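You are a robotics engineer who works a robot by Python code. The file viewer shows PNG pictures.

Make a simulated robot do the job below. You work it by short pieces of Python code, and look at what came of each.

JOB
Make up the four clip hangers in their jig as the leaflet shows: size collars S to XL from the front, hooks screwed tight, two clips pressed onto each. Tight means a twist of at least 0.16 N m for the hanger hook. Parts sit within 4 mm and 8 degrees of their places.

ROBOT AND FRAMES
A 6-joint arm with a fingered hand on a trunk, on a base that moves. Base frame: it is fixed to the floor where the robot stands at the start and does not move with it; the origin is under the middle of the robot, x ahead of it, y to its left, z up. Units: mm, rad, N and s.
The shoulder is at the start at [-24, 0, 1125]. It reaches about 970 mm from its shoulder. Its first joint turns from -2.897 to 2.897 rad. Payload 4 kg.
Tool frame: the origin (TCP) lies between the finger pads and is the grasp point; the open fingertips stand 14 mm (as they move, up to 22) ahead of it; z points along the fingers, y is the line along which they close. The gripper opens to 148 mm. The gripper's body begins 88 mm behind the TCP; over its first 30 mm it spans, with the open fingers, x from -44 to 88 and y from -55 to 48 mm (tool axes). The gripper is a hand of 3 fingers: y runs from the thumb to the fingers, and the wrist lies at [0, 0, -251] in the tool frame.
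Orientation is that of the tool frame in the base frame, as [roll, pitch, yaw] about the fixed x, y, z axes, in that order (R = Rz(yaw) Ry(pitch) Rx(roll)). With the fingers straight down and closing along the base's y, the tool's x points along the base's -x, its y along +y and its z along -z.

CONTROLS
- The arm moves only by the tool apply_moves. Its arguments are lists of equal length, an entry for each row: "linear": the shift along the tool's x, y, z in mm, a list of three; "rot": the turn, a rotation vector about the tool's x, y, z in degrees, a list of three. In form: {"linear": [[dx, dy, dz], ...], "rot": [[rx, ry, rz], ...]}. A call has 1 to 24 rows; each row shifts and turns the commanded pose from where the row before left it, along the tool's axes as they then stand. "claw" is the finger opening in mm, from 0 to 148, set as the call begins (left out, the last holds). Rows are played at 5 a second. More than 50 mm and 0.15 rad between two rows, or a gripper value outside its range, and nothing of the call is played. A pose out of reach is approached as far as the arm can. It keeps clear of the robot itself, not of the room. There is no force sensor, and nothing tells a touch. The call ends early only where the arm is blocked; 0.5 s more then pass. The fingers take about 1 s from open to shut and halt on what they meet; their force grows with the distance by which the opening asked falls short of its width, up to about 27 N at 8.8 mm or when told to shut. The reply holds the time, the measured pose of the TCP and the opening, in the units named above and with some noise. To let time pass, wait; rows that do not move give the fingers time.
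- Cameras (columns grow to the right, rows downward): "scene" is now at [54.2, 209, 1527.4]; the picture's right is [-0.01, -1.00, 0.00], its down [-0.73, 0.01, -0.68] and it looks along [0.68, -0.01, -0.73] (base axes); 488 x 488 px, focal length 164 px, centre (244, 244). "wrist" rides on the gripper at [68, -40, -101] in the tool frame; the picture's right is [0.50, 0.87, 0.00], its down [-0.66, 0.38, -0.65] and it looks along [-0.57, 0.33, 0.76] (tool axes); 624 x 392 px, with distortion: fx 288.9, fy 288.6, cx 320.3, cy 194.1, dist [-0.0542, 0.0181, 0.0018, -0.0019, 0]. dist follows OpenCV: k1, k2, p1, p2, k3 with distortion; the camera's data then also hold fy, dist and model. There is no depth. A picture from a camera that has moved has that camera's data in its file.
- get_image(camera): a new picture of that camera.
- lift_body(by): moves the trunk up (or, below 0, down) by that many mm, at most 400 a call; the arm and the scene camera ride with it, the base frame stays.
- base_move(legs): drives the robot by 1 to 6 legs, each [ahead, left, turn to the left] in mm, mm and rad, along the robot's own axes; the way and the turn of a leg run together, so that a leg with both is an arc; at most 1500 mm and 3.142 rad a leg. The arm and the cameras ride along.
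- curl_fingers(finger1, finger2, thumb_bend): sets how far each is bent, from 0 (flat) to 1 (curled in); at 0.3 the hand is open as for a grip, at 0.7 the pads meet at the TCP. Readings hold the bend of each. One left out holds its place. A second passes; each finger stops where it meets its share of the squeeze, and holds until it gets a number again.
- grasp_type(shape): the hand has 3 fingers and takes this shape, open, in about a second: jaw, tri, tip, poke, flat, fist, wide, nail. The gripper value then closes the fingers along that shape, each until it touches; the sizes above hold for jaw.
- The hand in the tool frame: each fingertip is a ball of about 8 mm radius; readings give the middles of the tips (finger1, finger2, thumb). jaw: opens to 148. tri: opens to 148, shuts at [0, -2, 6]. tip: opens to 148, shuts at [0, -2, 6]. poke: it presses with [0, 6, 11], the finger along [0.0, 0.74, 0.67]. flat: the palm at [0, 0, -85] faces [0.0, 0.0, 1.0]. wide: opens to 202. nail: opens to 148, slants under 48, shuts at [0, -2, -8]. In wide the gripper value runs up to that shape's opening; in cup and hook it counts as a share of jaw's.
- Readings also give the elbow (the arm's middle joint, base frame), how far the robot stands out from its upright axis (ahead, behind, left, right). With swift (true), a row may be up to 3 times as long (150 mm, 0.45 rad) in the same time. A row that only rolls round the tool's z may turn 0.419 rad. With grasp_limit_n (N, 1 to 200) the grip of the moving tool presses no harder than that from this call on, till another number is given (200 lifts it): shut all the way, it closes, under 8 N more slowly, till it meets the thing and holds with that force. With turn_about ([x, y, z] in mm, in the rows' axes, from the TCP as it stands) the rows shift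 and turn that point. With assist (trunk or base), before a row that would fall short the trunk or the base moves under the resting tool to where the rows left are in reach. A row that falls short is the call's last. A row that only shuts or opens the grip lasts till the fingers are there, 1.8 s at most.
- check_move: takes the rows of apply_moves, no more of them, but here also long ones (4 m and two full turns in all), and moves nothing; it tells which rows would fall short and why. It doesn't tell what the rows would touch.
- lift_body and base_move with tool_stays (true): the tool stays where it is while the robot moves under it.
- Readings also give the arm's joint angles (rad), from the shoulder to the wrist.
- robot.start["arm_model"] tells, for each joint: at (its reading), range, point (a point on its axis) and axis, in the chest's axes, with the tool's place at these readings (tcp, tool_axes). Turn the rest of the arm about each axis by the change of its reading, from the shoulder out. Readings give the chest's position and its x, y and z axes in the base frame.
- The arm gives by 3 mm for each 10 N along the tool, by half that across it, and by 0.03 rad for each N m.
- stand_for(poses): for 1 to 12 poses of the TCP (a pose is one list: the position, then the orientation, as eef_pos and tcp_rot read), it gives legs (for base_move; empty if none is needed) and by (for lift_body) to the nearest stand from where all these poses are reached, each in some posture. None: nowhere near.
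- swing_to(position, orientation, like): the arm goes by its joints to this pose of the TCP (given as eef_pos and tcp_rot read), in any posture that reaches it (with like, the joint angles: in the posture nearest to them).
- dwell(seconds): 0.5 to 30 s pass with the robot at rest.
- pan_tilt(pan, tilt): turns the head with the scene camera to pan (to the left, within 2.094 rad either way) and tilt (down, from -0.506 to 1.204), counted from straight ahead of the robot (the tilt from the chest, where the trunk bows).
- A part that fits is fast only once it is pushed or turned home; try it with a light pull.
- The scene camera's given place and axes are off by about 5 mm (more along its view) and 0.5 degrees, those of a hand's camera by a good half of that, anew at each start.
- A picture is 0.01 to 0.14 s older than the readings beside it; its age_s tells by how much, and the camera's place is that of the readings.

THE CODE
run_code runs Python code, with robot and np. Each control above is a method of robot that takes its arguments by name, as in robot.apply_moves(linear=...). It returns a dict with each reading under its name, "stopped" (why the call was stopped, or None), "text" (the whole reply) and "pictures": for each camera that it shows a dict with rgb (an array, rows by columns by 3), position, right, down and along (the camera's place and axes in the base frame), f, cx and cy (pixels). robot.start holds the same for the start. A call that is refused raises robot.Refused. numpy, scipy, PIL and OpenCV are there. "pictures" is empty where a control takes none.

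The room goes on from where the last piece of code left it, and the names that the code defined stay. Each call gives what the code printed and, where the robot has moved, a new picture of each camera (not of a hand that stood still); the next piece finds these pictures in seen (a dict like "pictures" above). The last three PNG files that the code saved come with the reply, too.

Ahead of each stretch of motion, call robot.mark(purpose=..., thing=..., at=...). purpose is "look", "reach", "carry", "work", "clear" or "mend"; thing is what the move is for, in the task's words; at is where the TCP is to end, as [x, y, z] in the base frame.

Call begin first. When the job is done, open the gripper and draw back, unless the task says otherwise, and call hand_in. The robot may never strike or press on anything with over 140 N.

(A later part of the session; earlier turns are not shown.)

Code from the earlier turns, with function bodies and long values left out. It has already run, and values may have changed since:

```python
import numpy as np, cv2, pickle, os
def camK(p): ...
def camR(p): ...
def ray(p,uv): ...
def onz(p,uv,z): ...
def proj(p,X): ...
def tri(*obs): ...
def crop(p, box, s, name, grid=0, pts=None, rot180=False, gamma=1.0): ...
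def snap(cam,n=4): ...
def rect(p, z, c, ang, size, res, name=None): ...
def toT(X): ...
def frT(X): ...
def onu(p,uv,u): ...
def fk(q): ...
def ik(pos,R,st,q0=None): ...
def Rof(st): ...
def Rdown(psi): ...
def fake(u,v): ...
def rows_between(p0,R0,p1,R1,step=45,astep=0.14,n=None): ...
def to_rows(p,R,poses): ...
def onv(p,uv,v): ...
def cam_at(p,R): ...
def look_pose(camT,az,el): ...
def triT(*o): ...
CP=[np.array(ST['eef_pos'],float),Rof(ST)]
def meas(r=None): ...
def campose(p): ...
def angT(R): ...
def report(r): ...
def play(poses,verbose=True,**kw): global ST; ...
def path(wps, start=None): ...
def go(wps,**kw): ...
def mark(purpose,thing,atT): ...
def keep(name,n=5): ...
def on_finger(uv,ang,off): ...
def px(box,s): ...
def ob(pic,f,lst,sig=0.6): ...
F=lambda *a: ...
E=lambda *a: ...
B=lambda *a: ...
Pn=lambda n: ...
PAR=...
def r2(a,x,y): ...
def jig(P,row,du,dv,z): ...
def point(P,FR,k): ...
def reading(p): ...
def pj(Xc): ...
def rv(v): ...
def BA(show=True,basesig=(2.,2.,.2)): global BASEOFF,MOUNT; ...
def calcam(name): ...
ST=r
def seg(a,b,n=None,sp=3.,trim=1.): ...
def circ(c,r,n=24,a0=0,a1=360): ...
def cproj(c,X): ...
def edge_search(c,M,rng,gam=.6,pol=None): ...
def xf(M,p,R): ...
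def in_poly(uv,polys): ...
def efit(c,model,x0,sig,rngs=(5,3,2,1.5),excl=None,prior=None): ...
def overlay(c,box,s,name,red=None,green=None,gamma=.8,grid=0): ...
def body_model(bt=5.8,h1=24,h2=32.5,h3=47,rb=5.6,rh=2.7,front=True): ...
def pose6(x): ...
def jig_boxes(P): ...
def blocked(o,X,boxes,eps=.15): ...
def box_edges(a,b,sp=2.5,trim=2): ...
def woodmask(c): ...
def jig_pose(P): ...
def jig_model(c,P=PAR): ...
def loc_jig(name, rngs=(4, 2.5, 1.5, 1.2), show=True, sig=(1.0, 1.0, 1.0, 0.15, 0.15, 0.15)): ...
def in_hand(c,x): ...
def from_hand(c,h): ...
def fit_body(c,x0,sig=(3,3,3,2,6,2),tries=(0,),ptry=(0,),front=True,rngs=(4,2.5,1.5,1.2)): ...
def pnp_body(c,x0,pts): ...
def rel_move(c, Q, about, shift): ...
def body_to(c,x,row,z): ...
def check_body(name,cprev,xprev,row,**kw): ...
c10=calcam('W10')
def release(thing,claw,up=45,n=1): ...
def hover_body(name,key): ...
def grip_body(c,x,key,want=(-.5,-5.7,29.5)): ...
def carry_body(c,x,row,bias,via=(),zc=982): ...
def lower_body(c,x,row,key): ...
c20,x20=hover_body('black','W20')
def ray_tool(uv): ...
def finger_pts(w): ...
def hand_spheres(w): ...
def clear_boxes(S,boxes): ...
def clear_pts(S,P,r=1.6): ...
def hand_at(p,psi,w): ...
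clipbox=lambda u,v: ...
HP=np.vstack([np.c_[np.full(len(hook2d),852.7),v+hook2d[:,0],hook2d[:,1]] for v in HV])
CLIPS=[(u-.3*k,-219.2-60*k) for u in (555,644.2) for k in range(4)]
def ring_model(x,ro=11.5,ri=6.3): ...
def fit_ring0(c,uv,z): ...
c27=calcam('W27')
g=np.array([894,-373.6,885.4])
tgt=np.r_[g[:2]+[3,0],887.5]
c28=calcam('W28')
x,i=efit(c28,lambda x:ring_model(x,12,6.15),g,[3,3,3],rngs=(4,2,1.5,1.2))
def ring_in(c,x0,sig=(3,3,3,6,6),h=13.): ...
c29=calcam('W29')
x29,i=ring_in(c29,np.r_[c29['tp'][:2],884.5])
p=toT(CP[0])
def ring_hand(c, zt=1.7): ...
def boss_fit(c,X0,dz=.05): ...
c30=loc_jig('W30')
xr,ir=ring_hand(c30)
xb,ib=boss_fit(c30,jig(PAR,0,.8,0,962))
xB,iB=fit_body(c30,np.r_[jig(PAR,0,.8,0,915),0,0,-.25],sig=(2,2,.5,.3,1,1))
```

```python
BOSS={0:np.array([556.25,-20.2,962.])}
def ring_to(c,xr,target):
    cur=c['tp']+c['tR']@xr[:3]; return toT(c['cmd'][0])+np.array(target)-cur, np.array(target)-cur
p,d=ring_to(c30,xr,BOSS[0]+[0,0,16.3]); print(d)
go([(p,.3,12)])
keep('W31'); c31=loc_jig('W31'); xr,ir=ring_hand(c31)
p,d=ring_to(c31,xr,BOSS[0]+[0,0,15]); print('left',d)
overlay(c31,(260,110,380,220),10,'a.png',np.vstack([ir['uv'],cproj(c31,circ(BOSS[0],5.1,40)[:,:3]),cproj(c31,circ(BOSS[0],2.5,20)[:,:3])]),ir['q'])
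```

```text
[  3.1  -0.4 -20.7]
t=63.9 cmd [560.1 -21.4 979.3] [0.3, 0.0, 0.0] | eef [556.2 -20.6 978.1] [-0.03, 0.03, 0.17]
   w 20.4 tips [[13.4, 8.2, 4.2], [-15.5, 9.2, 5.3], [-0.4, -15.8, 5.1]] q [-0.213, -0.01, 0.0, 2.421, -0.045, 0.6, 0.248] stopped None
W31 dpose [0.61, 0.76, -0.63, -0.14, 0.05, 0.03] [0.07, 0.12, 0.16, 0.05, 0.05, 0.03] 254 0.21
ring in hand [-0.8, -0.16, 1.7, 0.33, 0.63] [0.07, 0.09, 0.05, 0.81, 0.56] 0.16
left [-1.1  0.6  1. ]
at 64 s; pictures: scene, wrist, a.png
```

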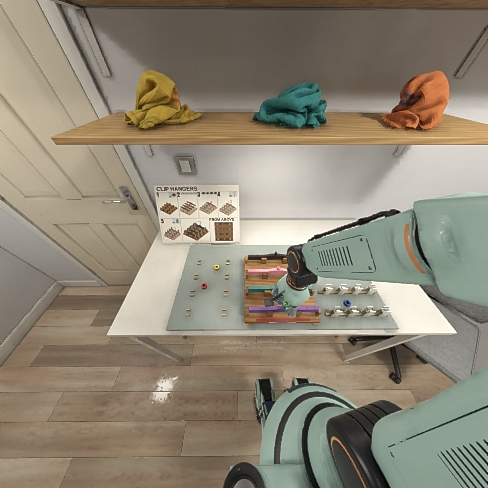

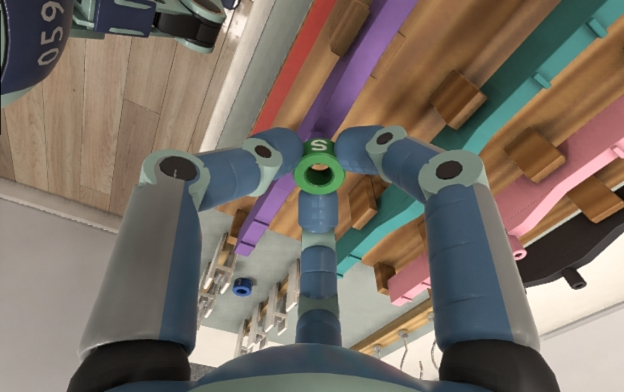

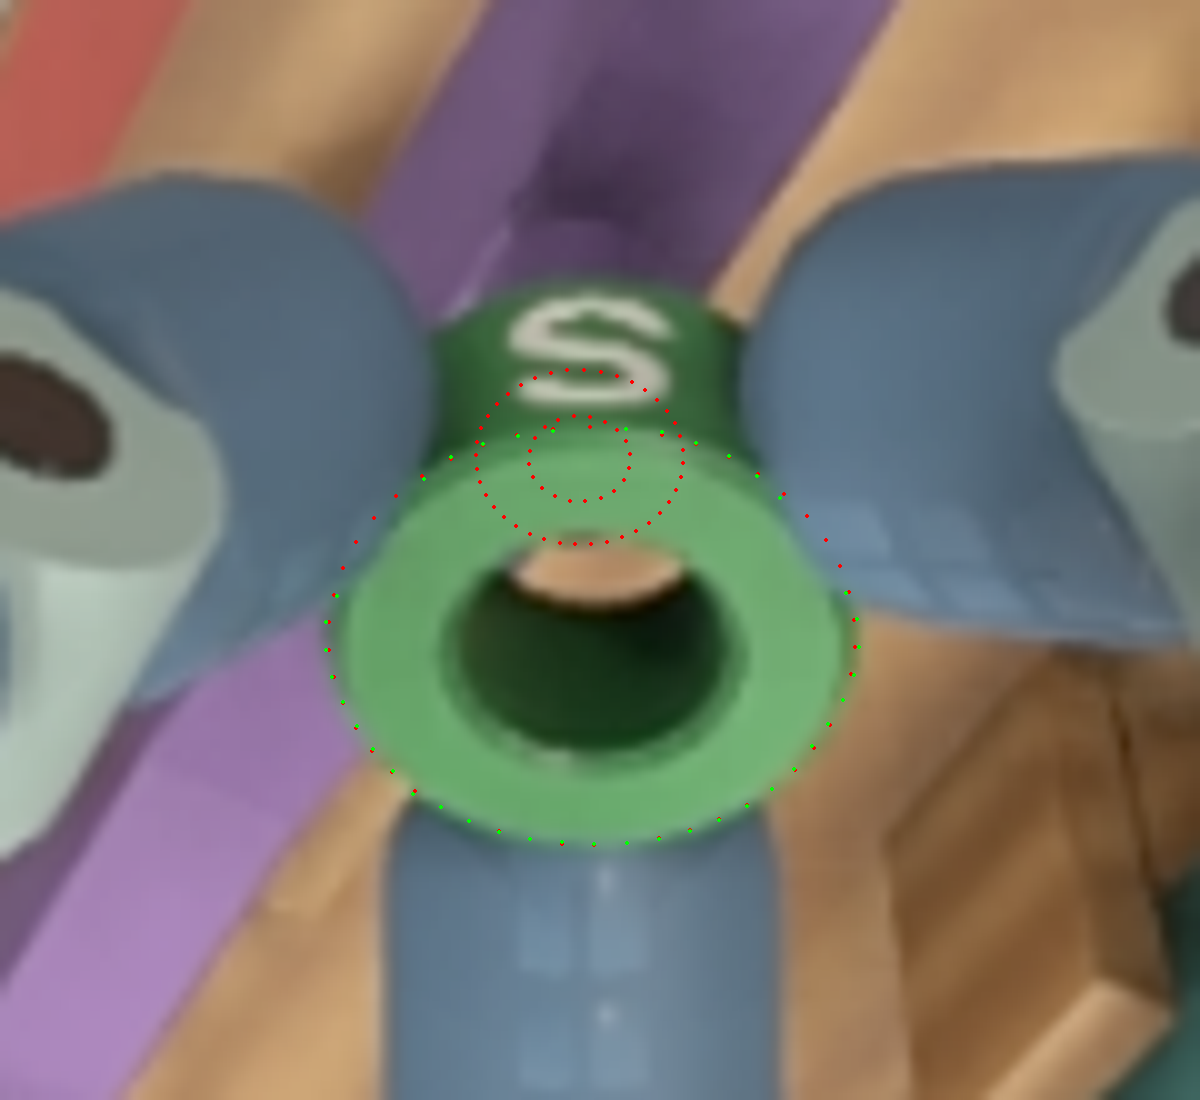

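```python
p,d=ring_to(c31,xr,BOSS[0]+[0,0,14])
go([(p,None,12,1),(p-[0,0,5],None,2.5),(p-[0,0,14.8],None,5)])
keep('W32'); c32=loc_jig('W32'); xr,ir=ring_hand(c32)
p,d=ring_to(c32,xr,BOSS[0]); print('ring top to boss top',d)
overlay(c32,(260,110,380,220),10,'a.png',np.vstack([ir['uv'],cproj(c32,circ(BOSS[0],5.1,40)[:,:3]),cproj(c32,circ(BOSS[0],2.5,20)[:,:3])]),ir['q'])
```

```text
t=65.4 cmd [559.1 -20.8 964.5] [0.3, 0.0, 0.0] | eef [556.8 -19.2 965.3] [-0.03, 0.03, 0.17]
   w 20.4 tips [[15.2, 8.6, 5.2], [-15.1, 9.1, 4.9], [-0.4, -15.8, 5.1]] q [-0.216, 0.026, 0.0, 2.433, -0.052, 0.552, 0.258] stopped None
W32 dpose [-0.02, 1.63, -0.75, -0.17, -0.11, 0.11] [0.07, 0.08, 0.15, 0.05, 0.05, 0.02] 257 0.21
ring in hand [-0.65, -0.14, 1.7, 0.21, 0.6] [0.07, 0.08, 0.05, 0.82, 0.6] 0.11
ring top to boss top [-0.9 -1.2 -0.5]
at 65 s; pictures: scene, wrist, a.png
```

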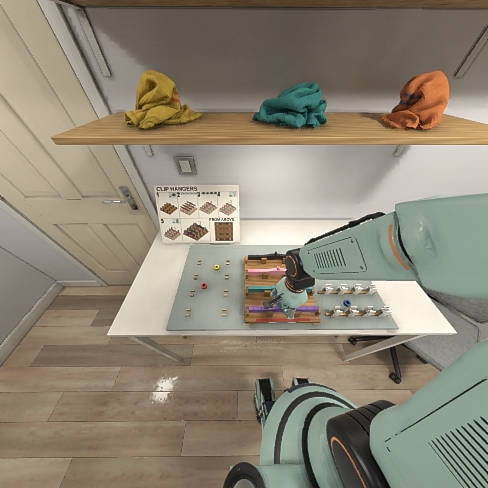

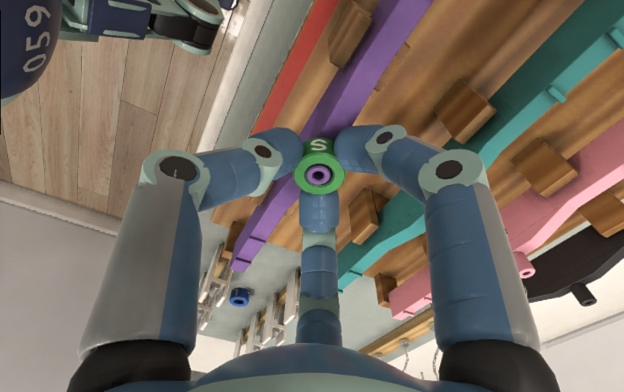

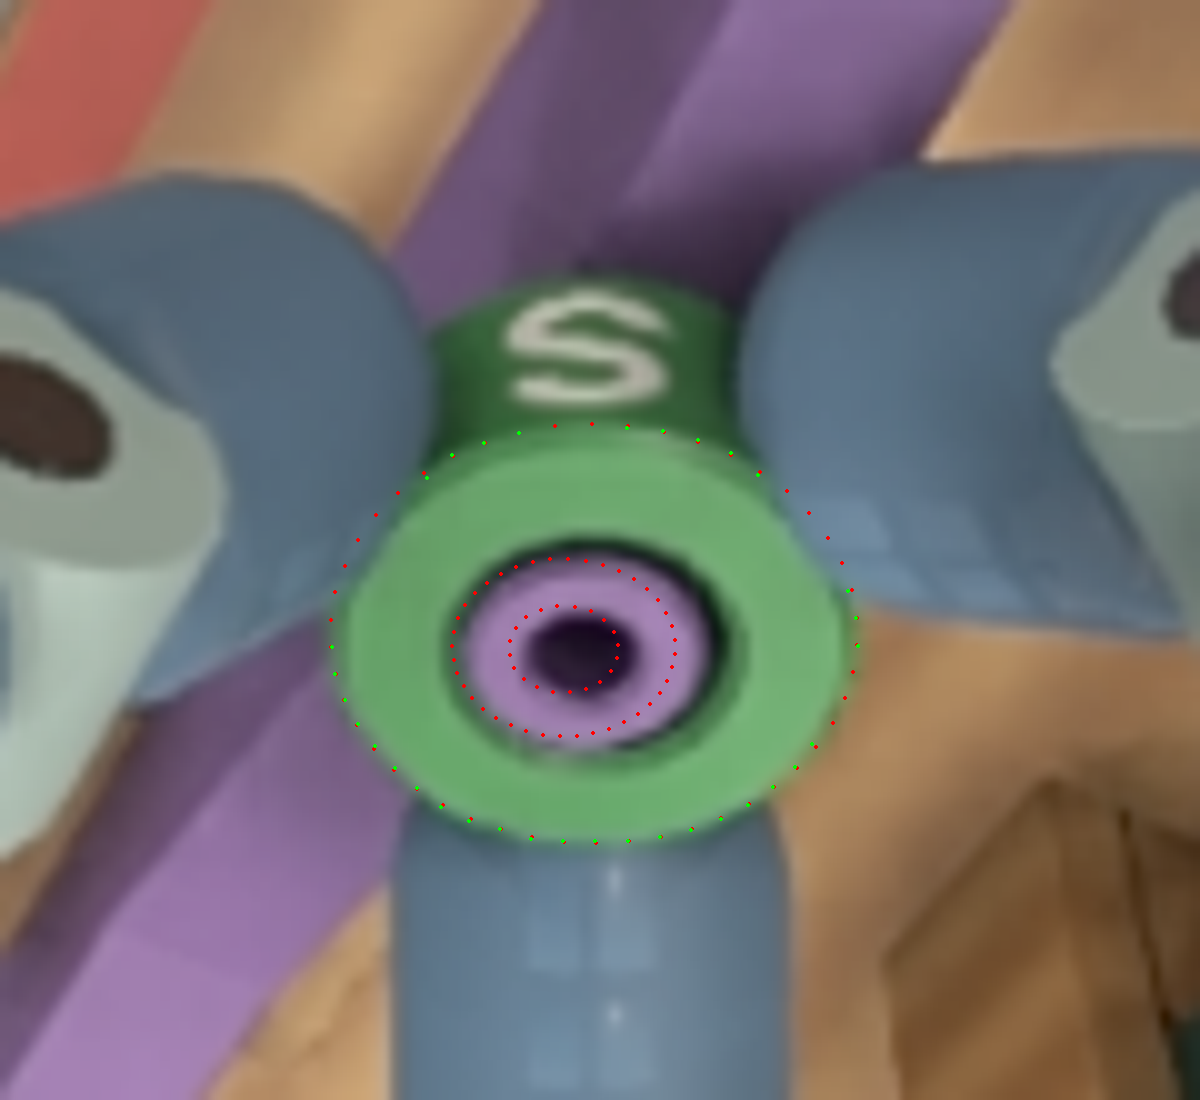

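```python
p=toT(CP[0])+[-.6,-.3,-.5]
mark('clear','green size collar S',p+[0,0,30])
go([(p,None,10,2)],claw=36,verbose=False)
mark('reach','yellow size collar M',[773,248,886])
r=go([(p+[0,0,28],None,15),([580,30,995],0,45),([745,225,960],0,45),([774,247,925],0,30)])
def hover_ring(key,X0):
    keep(key); c=calcam(key)
    x,i=efit(c,lambda x:ring_model(x,12,6.15),X0,[3,3,.05],rngs=(6,4,2,1.5,1.2)); print('ring',np.round(x,2).tolist(),i['sd'],i['med'],'tcp',c['tp'])
    overlay(c,(180,40,460,280),3,'a.png',i['uv'],i['q']); return c,x
c33,x33=hover_ring('W33',[773.4,248.5,885.2])
```

```text
t=69.6 cmd [774. 247. 925.] [0.0, 0.0, 0.0] | eef [772.6 247.8 924.7] [-0.32, -0.15, 0.0]
   w 37.3 tips [[21.3, 12.5, 6.3], [-21.7, 12.8, 5.4], [0.4, -25.8, 6.3]] q [-0.578, 0.754, 0.0, 1.306, -0.087, 0.974, 0.63] stopped None
ring [773.71, 248.68, 885.18] [0.07, 0.08, 0.06] 0.26 tcp [772.6 247.5 923.6]
at 70 s; pictures: scene, wrist, a.png
```

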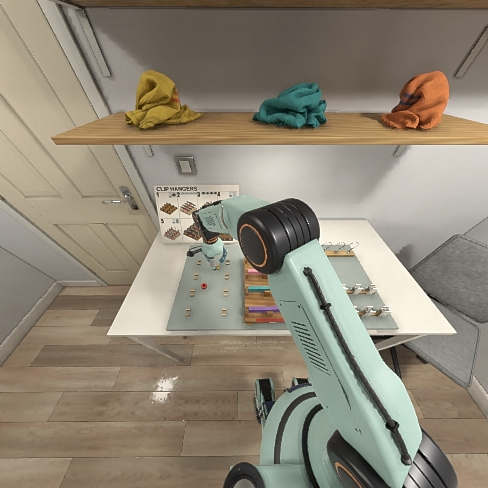

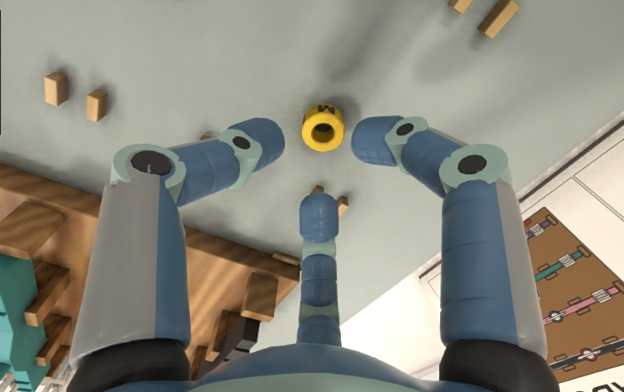

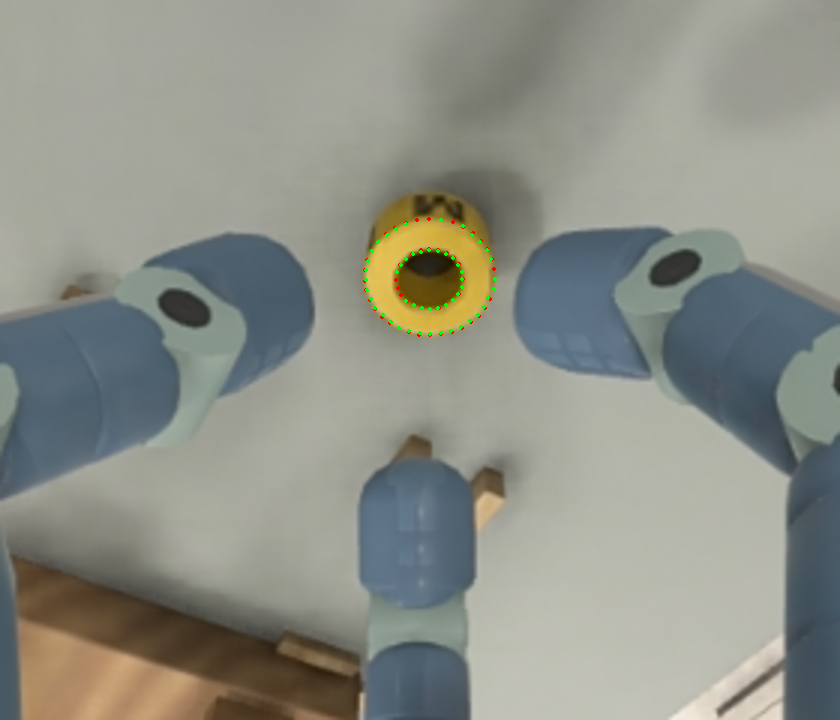

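```python
f=px((340,90),4)
A=[onz(c20,f(*xy),872.6) for xy in [(47,473),(64,484),(120,508),(139,516)]]; print(A)
print(tri((c20,f(46,503)),(c10,(255.5,174.5))) if False else '')
for z in (878,880,882): print(z,[onz(c20,f(*xy),z) for xy in [(46,503),(65,512),(22,557),(4,550)]])
BLK=[([u+s*10.3-3,269+t*52-8.5,872],[u+s*10.3+3,269+t*52+8.5,881]) for u in (566.5,646.3,726.1,806.3) for s in (-1,1) for t in (-1,1)]
for psi in (-30,-15,0,10,20,30): print(psi,round(clear_boxes(hand_at([773.7,248.6,886.8],psi,36),BLK),1),round(clear_boxes(hand_at([677.6,293.2,886.8],psi,36),BLK),1))
overlay(c20,(320,190,400,250),10,'a.png',cproj(c20,np.vstack([box_edges(np.array(a,float),np.array(b,float),1,0)[:,:3] for a,b in BLK])))
```

```text
[array([794.1, 206.8, 872.6]), array([798.9, 205.9, 872.6]), array([813.3, 205.9, 872.6]), array([818.4, 205.9, 872.6])]

878 [array([795.4, 203.7, 878. ]), array([800.3, 203.4, 878. ]), array([800. , 187.5, 878. ]), array([795.4, 187.5, 878. ])]
880 [array([794.1, 205.3, 880. ]), array([798.9, 205. , 880. ]), array([798.7, 189.3, 880. ]), array([794.2, 189.3, 880. ])]
882 [array([792.9, 206.8, 882. ]), array([797.6, 206.6, 882. ]), array([797.3, 191.1, 882. ]), array([792.9, 191. , 882. ])]
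-30 10.3 -2.7
-15 3.1 3.6
0 -2.8 10.4
10 -4.9 14.9
20 -3.2 13.5
30 0.1 9.0
at 70 s; pictures: a.png
```

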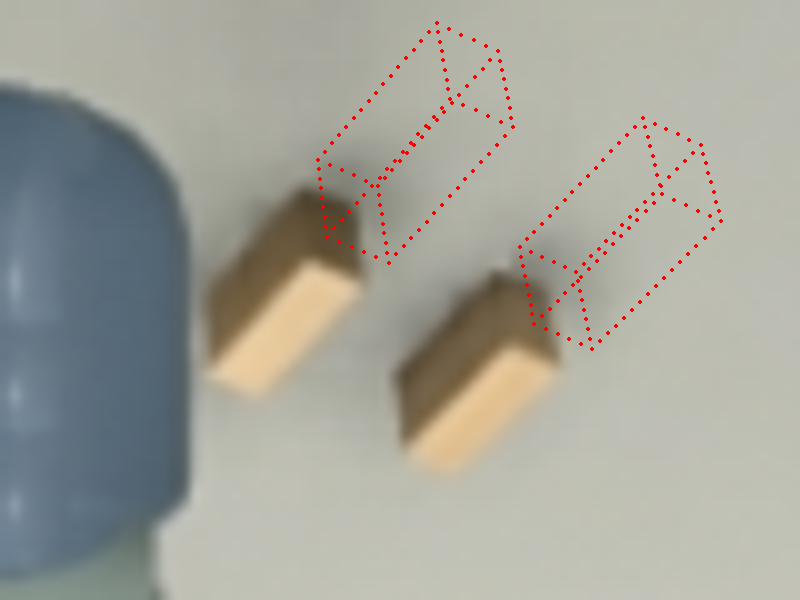

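```python
def grip_ring(c,x,key,off=(0,0,0),psi=None):
    p=toT(c['cmd'][0])+x[:3]+[0,0,1.8]+off-c['tp']
    go([(p+[0,0,8],psi,18),(p,None,8)],verbose=False)
    go([(p,None,8,3)],claw=0,grasp_limit_n=8)
    keep(key); c2=calcam(key); xr,ir=ring_hand(c2); print('tcp',c2['tp']); return c2,xr
def over_boss(key,row):
    keep(key); c=loc_jig(key); xr,ir=ring_hand(c)
    xB,iB=fit_body(c,np.r_[jig(PAR,row,0,0,915),0,0,-.25],sig=(2,2,.5,.3,1,1)); top=pose6(xB)[0]+pose6(xB)[1]@[0,0,47]; print(np.round(xB,2).tolist(),iB['score'],top)
    xb,ib=boss_fit(c,np.r_[top[:2],962]); print('tcp',c['tp'])
    overlay(c,(220,60,420,260),5,'a.png',np.vstack([ir['uv'],ib['uv'],iB['uv']]),np.vstack([ir['q'],ib['q']]))
    BOSS[row]=np.r_[(xb[:2]+top[:2])/2,962]; return c,xr
c34,xr=grip_ring(c33,x33,'W34')
if 18<ST['grip_width']<25 and np.abs(xr[:2]).max()<3:
    mark('carry','yellow size collar M',[636,-20,962])
    p=toT(CP[0])
    go([(p+[0,0,9],None,9),(p+[0,0,40],None,32),([750,205,975],0,45),([650,10,1006],0,45),([637,-21,1003],0,35)])
    c35,xr=over_boss('W35',1)
```

```text
t=72.2 cmd [775.1 248.2 888.4] [0.0, 0.0, 0.0] | eef [772.9 248.8 889. ] [-0.2, 0.09, -0.0]
   w 21.7 tips [[14.1, 8.1, 5.8], [-16.5, 9.5, 4.9], [0.1, -18.1, 4.8]] q [-0.574, 0.808, 0.0, 1.314, -0.091, 0.909, 0.63] stopped None
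ring in hand [-0.2, -1.69, 1.7, 0.7, -0.08] [0.09, 0.09, 0.05, 0.8, 0.65] 0.13
tcp [772.8 248.2 888.7]
t=74.7 cmd [ 637.  -21. 1003.] [0.0, 0.0, 0.0] | eef [ 634.6  -21.5 1005.6] [-0.2, 0.09, 0.11]
   w 21.7 tips [[14.1, 8.1, 5.8], [-16.5, 9.5, 4.9], [0.1, -18.1, 4.8]] q [-0.168, 0.094, 0.0, 2.162, -0.028, 0.752, 0.19] stopped None
W35 dpose [-0.53, 0.54, -0.08, -0.03, 0.02, -0.06] [0.09, 0.14, 0.13, 0.06, 0.05, 0.02] 316 0.24
ring in hand [-0.37, -1.62, 1.71, 0.3, 0.07] [0.1, 0.11, 0.05, 0.91, 0.7] 0.17
[635.71, -19.8, 915.16, -0.28, 0.41, -0.42] (97, 206) [636.1 -19.6 962.2]
boss [635.92, -19.56, 962.0] [0.1, 0.09, 0.05] 0.29 36
tcp [ 634.2  -20.9 1004.9]
at 75 s; pictures: scene, wrist, a.png
```

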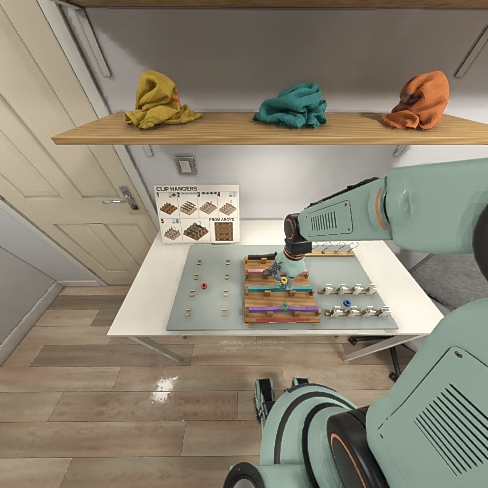

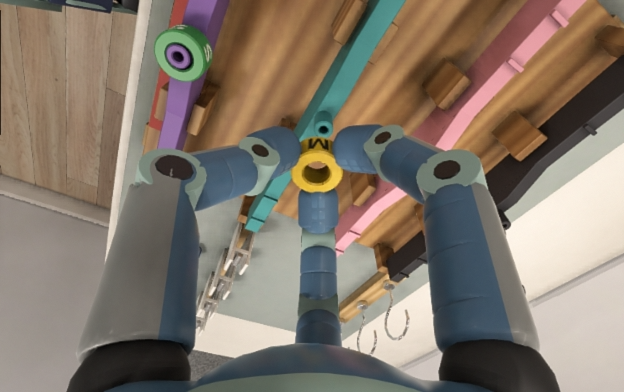

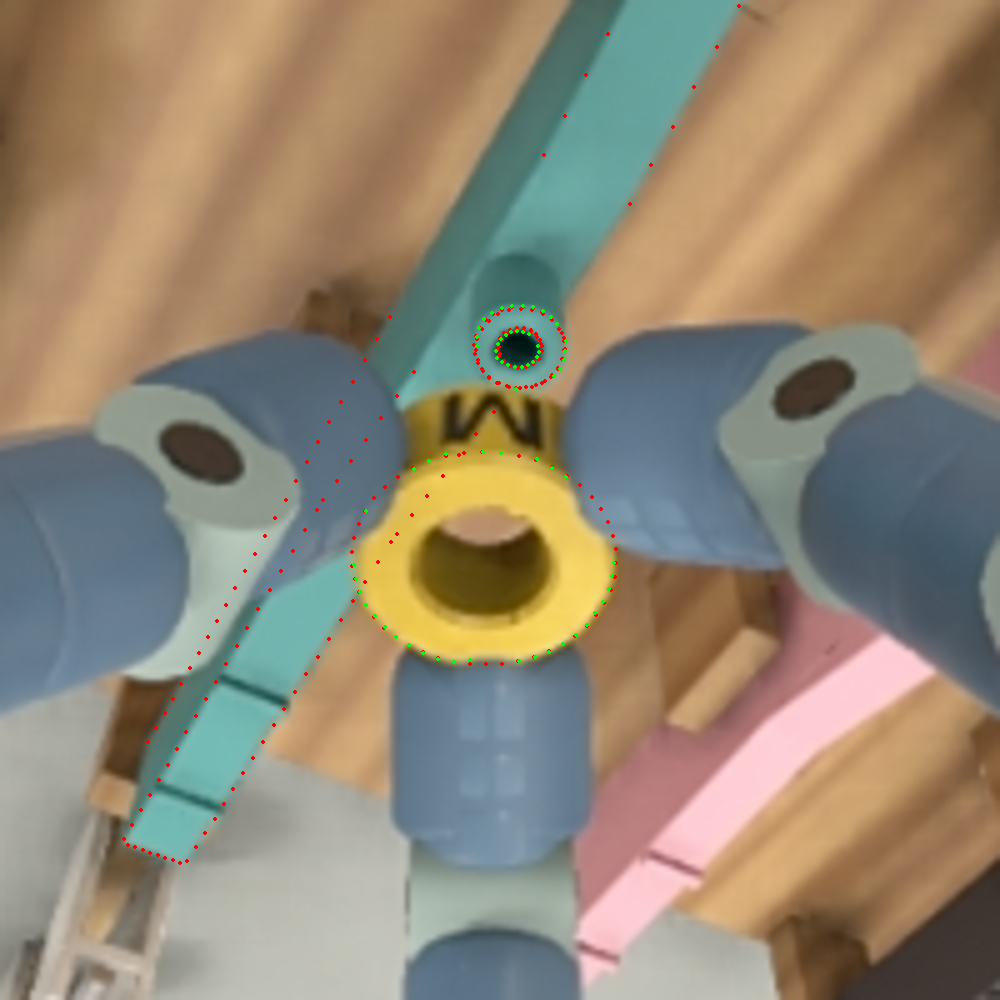

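```python
def put_ring(c,row,zt,k1,k2,psi=None):
    xr,ir=ring_hand(c,zt)
    p,d=ring_to(c,xr,BOSS[row]+[0,0,17]); print('move',d)
    go([(p,psi,12)])
    keep(k1); c=loc_jig(k1); xr,ir=ring_hand(c,zt)
    p,d=ring_to(c,xr,BOSS[row]+[0,0,14.5]); print('left',d)
    if np.abs(d[:2]).max()>2.5: return c,None
    go([(p,None,12,1),(p-[0,0,5],None,2.5),(p-[0,0,15],None,5)])
    keep(k2); c=loc_jig(k2); xr,ir=ring_hand(c,zt)
    p,d=ring_to(c,xr,BOSS[row]); print('ring top to boss top',d)
    overlay(c,(260,110,380,220),8,'a.png',np.vstack([ir['uv'],cproj(c,circ(BOSS[row],5.1,40)[:,:3])]),ir['q'])
    return c,d
c37,d=put_ring(c35,1,2.8,'W36','W37')
```

```text
ring in hand [-1.09, -1.26, 2.81, -0.34, -0.98] [0.08, 0.08, 0.05, 0.82, 0.62] 0.13
move [  3.    2.5 -23.1]
t=75.5 cmd [640.  -18.5 979.9] [0.0, 0.0, 0.0] | eef [635.4 -19.2 980.1] [-0.09, 0.03, -0.0]
   w 21.7 tips [[14.1, 8.1, 5.8], [-16.5, 9.5, 4.9], [0.1, -18.1, 4.8]] q [-0.173, 0.15, 0.0, 2.175, -0.037, 0.686, 0.204] stopped None
W36 dpose [0.76, 1.88, 0.01, -0.21, -0.01, -0.03] [0.07, 0.1, 0.12, 0.06, 0.05, 0.03] 284 0.24
ring in hand [-1.1, -1.29, 2.81, -0.15, -1.08] [0.08, 0.09, 0.05, 0.86, 0.59] 0.13
left [ 0.5 -0.3 -0.6]
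t=76.8 cmd [640.5 -18.9 964.2] [0.0, 0.0, 0.0] | eef [638.  -18.5 964.2] [-0.09, -0.09, 0.0]
   w 21.7 tips [[14.0, 7.6, 4.9], [-16.5, 9.5, 4.9], [0.1, -18.1, 4.8]] q [-0.173, 0.183, 0.0, 2.183, -0.037, 0.644, 0.206] stopped None
W37 dpose [-0.28, 1.35, -0.15, -0.18, -0.1, -0.05] [0.06, 0.06, 0.12, 0.05, 0.05, 0.02] 296 0.25
ring in hand [-1.33, -1.24, 2.8, 0.22, -0.38] [0.07, 0.08, 0.05, 0.77, 0.51] 0.12
ring top to boss top [-0.3 -0.6  0.1]
at 77 s; pictures: scene, wrist, a.png
```

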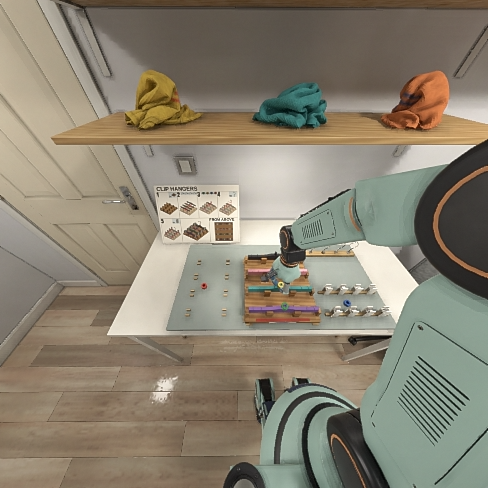

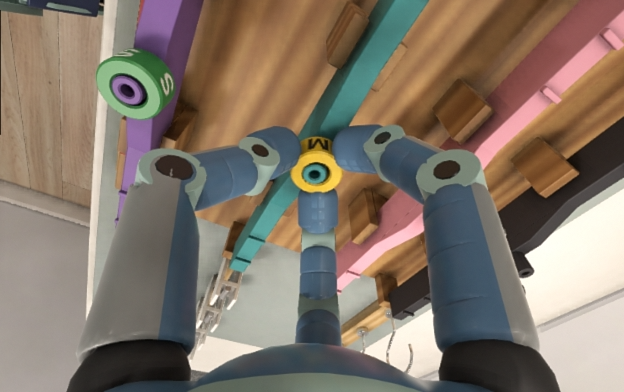

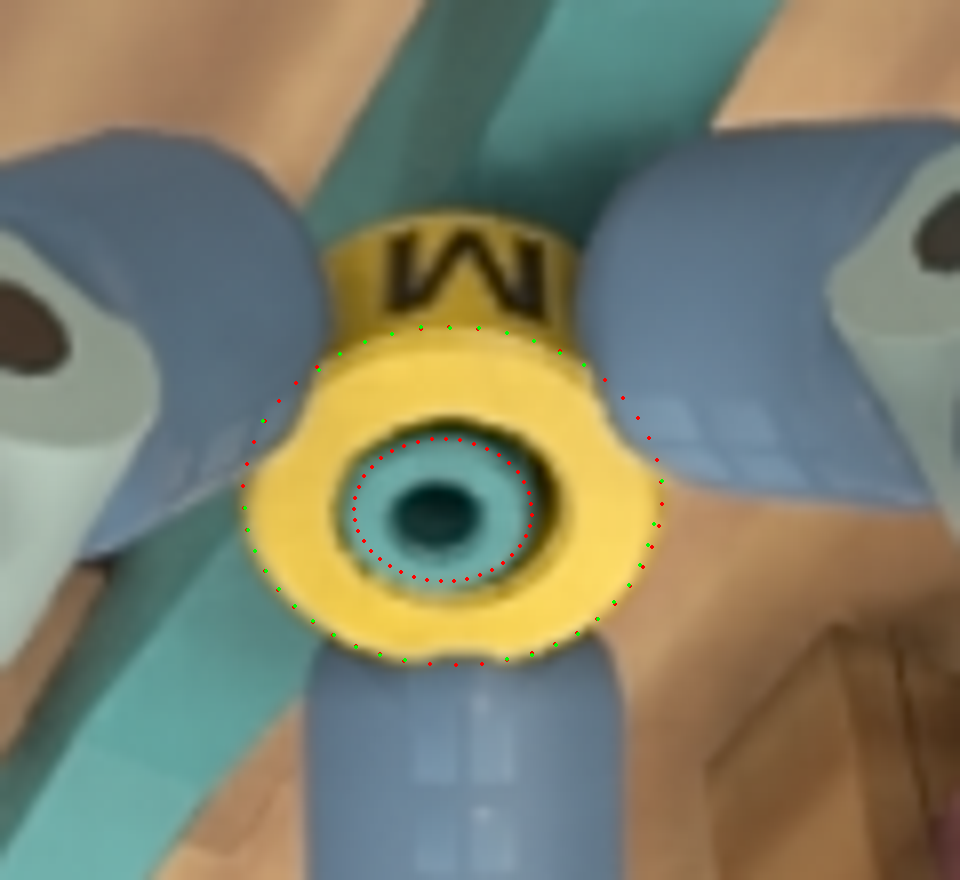

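```python
p=toT(CP[0])+[-.2,-.3,-.6]
mark('clear','yellow size collar M',p+[0,0,30])
go([(p,None,10,2)],claw=33,verbose=False)
mark('reach','blue size collar L',[598,-288,886])
r=go([(p+[0,0,28],None,15),([632,-65,992],5,45),([605,-260,970],30,45),([602,-288,953],30,30)])
c38,x38=hover_ring('W38',[596.6,-290.6,885.2])
def clip_tops(u,v,z=929.1): return np.vstack([box_edges(np.array([u+s*8.3-1.7,v-11,z-.01]),np.array([u+s*8.3+1.7,v+11,z]),2,0)[:,:3] for s in (-1,1)])
overlay(c38,(0,0,624,392),2.6,'a.png',cproj(c38,np.vstack([clip_tops(*q) for q in CLIPS])),grid=20)
```

```text
t=80.7 cmd [ 602. -288.  953.] [30.0, 0.0, 0.0] | eef [ 599.9 -288.5  954.2] [29.71, -0.16, 0.1]
   w 34.2 tips [[20.7, 12.8, 5.5], [-20.9, 11.9, 5.2], [0.7, -24.3, 5.9]] q [0.552, 0.253, 0.0, 2.145, 0.117, 0.639, -1.161] stopped None
ring [596.39, -293.61, 885.2] [0.06, 0.07, 0.05] 0.11 tcp [ 600.4 -288.7  953.8]
at 81 s; pictures: scene, wrist, a.png
```

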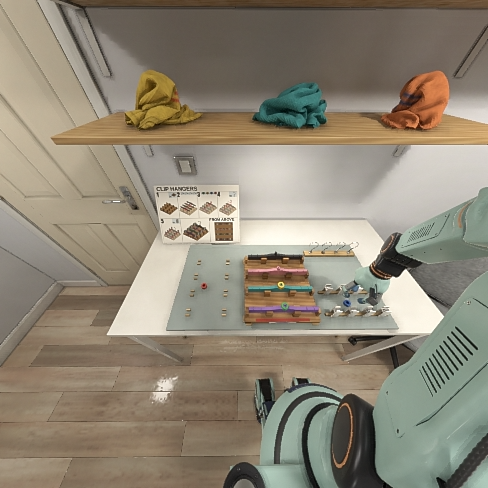

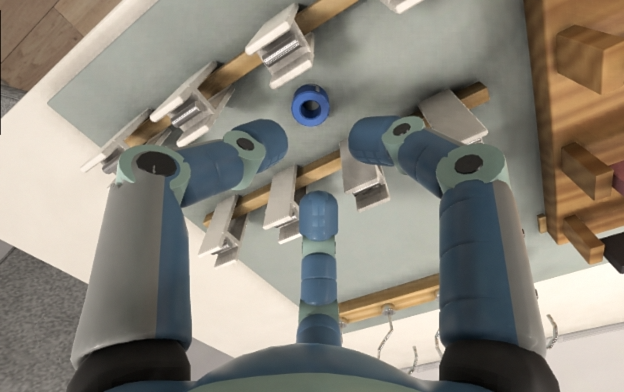

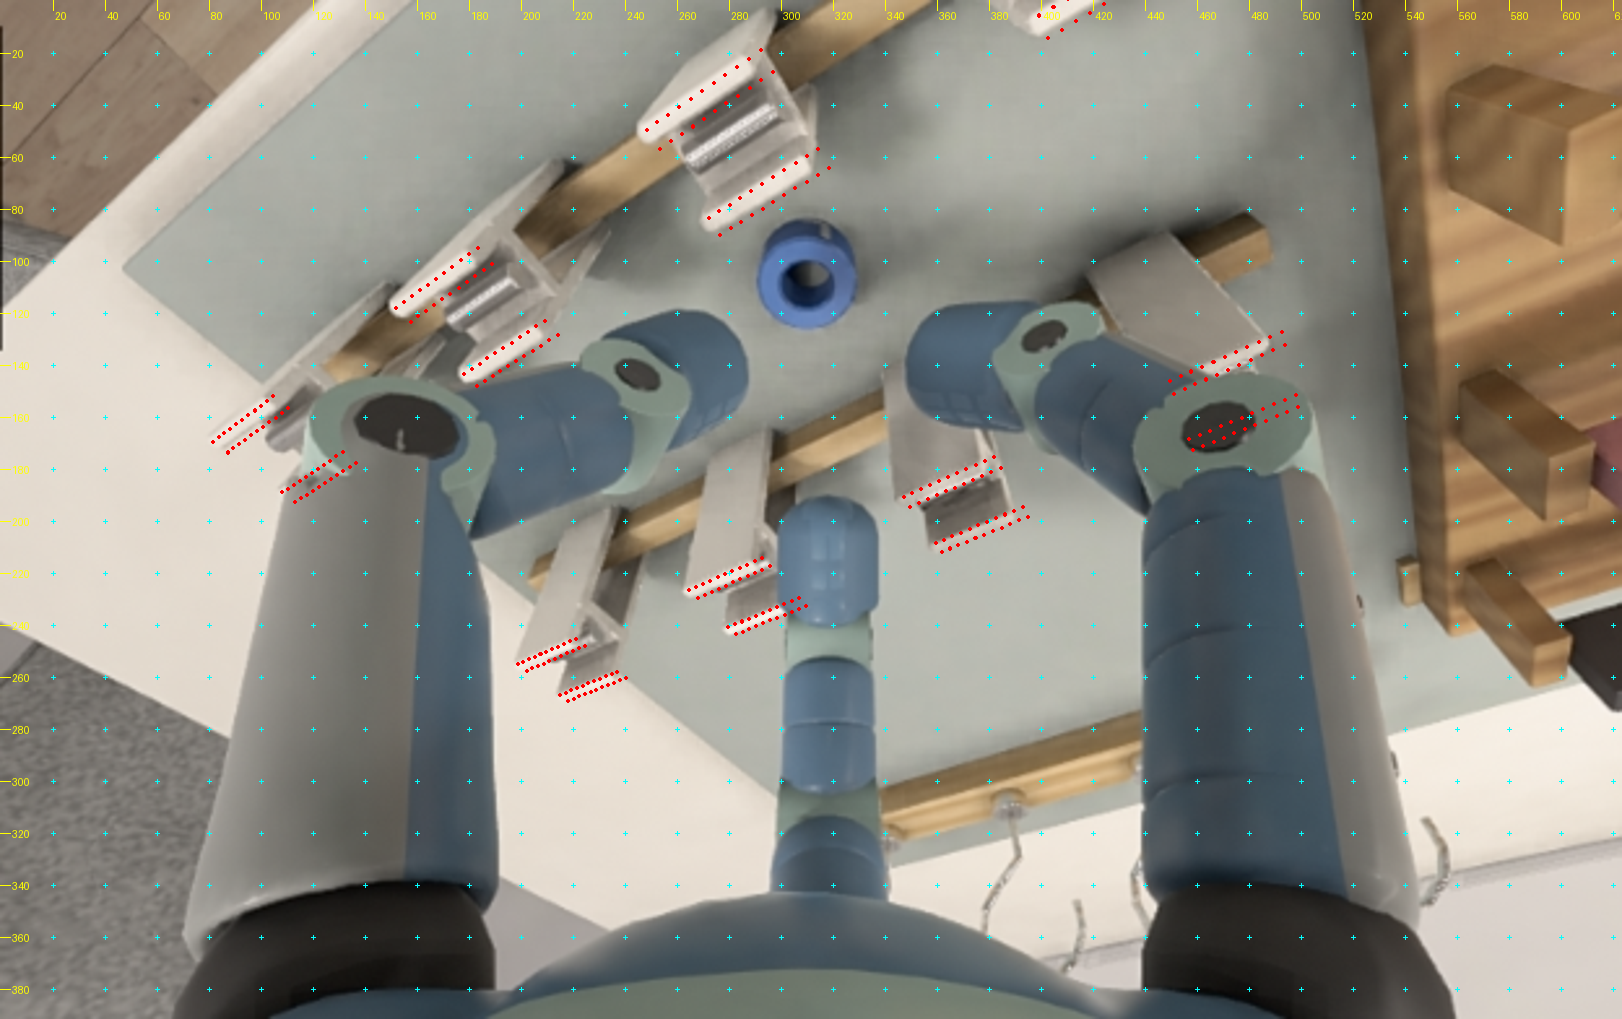

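```python
def rect_edges(u0,u1,v0,v1,z,sp=1.5):
    return np.vstack([seg([u0,v0,z],[u0,v1,z],sp=sp),seg([u1,v0,z],[u1,v1,z],sp=sp),seg([u0,v0,z],[u1,v0,z],n=2),seg([u0,v1,z],[u1,v1,z],n=2)])
crop(c38,(230,0,330,100),12,'a.png',grid=10)
crop(c38,(130,50,250,160),11,'b.png',grid=10)
crop(c38,(190,140,400,280),7,'c.png',grid=10)
```

```text
at 81 s; pictures: a.png, b.png, c.png
```

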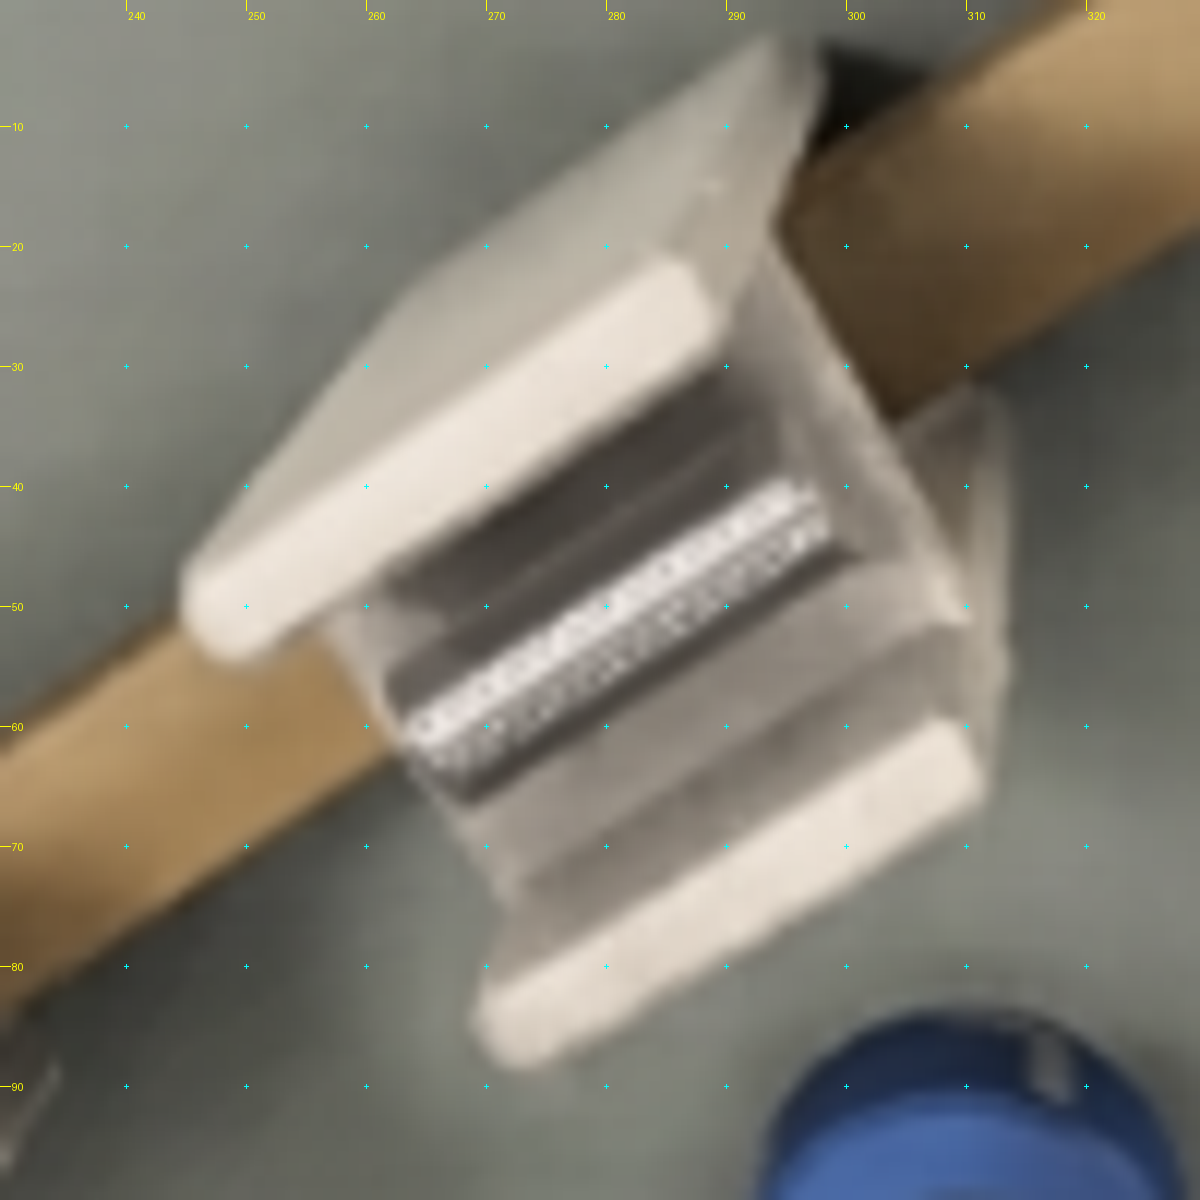

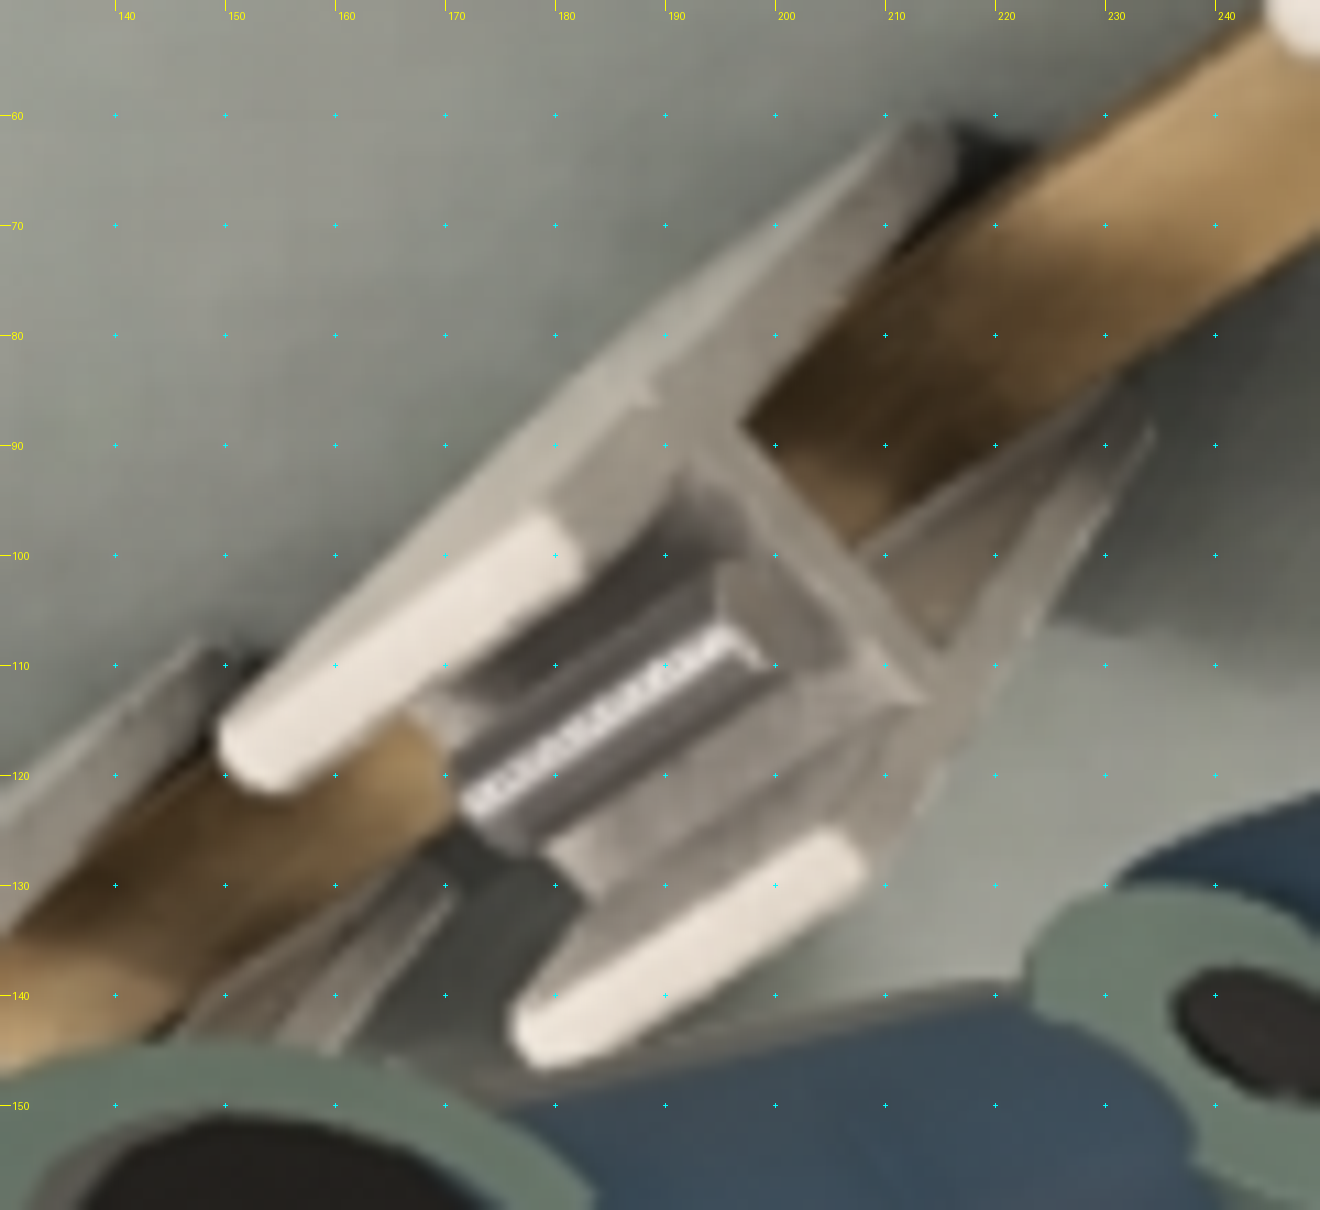

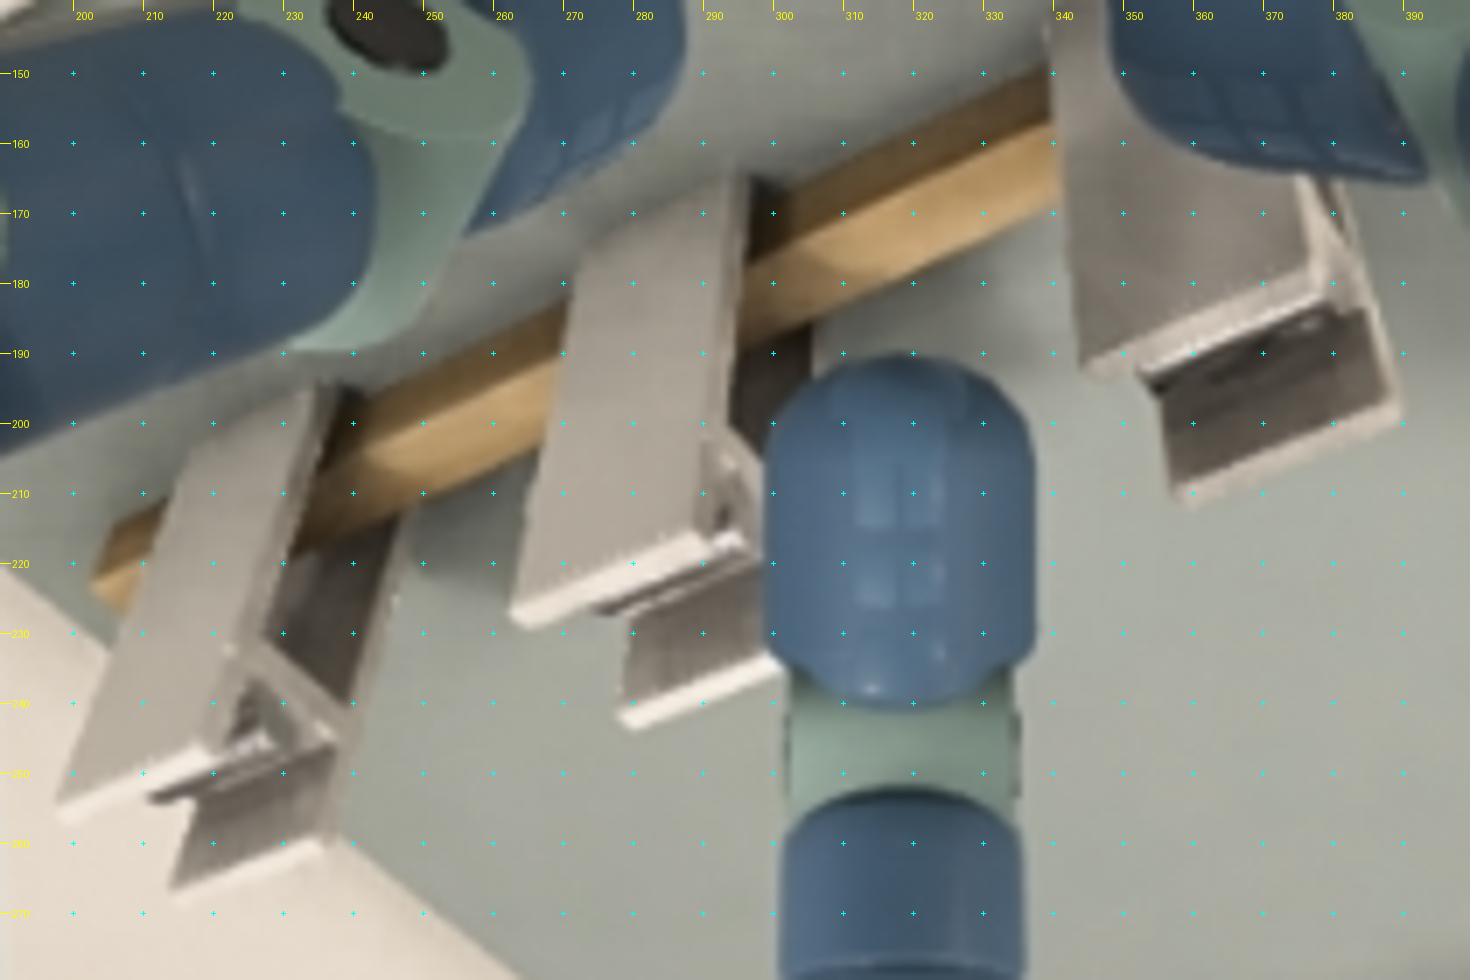

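```python
f=px((230,0),12)
print([onz(c38,f(*xy),929.1) for xy in [(670,255),(725,330),(232,668),(172,580),(945,715),(990,795),(515,1075),(468,1000)]])
f=px((130,50),11)
print([onz(c38,f(*xy),929.1) for xy in [(545,510),(587,572),(268,800),(212,730),(832,826),(870,877),(545,1072),(505,1020)]], 'feet',onz(c38,f(915,122),872.6),onz(c38,f(1158,430),872.6))
f=px((190,140),7)
print([onz(c38,f(*xy),929.1) for xy in [(1082,365),(1315,270),(1185,507),(1402,420),(508,612),(695,530),(630,730),(58,805),(200,745),(325,852),(178,903)]])
def onv_(c,uv,v):
    o,d=ray(c,uv); return o+d*(v-o[1])/d[1]
f=px((130,50),11)
print('bridge',[onv_(c38,f(*xy),-329.6) for xy in [(737,425),(940,660),(688,458),(920,703),(915,122),(1158,430)]])
```

```text
[array([ 543.9, -270.9,  929.1]), array([ 546.7, -270.6,  929.1]), array([ 546.6, -291.4,  929.1]), array([ 543.3, -291.4,  929.1]), array([ 560.8, -270.9,  929.1]), array([ 563.9, -271. ,  929.1]), array([ 563.5, -291.6,  929.1]), array([ 560.3, -291.4,  929.1])]
[array([ 543.7, -330.3,  929.1]), array([ 546.5, -330.8,  929.1]), array([ 546.5, -351.2,  929.1]), array([ 542.9, -350.6,  929.1]), array([ 560.6, -330.5,  929.1]), array([ 563.4, -330.9,  929.1]), array([ 562.8, -351.5,  929.1]), array([ 559.9, -350.9,  929.1])] feet [ 543.6 -331.   872.6] [ 564.  -331.1  872.6]
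[array([ 633.7, -292. ,  929.1]), array([ 634.4, -271.3,  929.1]), array([ 653.1, -291.8,  929.1]), array([ 653.3, -271.2,  929.1]), array([ 633.2, -351.9,  929.1]), array([ 633.2, -330.8,  929.1]), array([ 652.8, -352.2,  929.1]), array([ 632.5, -410.3,  929.1]), array([ 632.8, -390.6,  929.1]), array([ 652.7, -391.7,  929.1]), array([ 651.5, -411.8,  929.1])]
bridge [array([ 546.9, -329.6,  913.2]), array([ 560.3, -329.6,  913.3]), array([ 546.3, -329.6,  918.5]), array([ 560.6, -329.6,  917.5]), array([ 543.4, -329.6,  875.9]), array([ 563.4, -329.6,  876. ])]
at 81 s; pictures: none, as the robot has not moved
```

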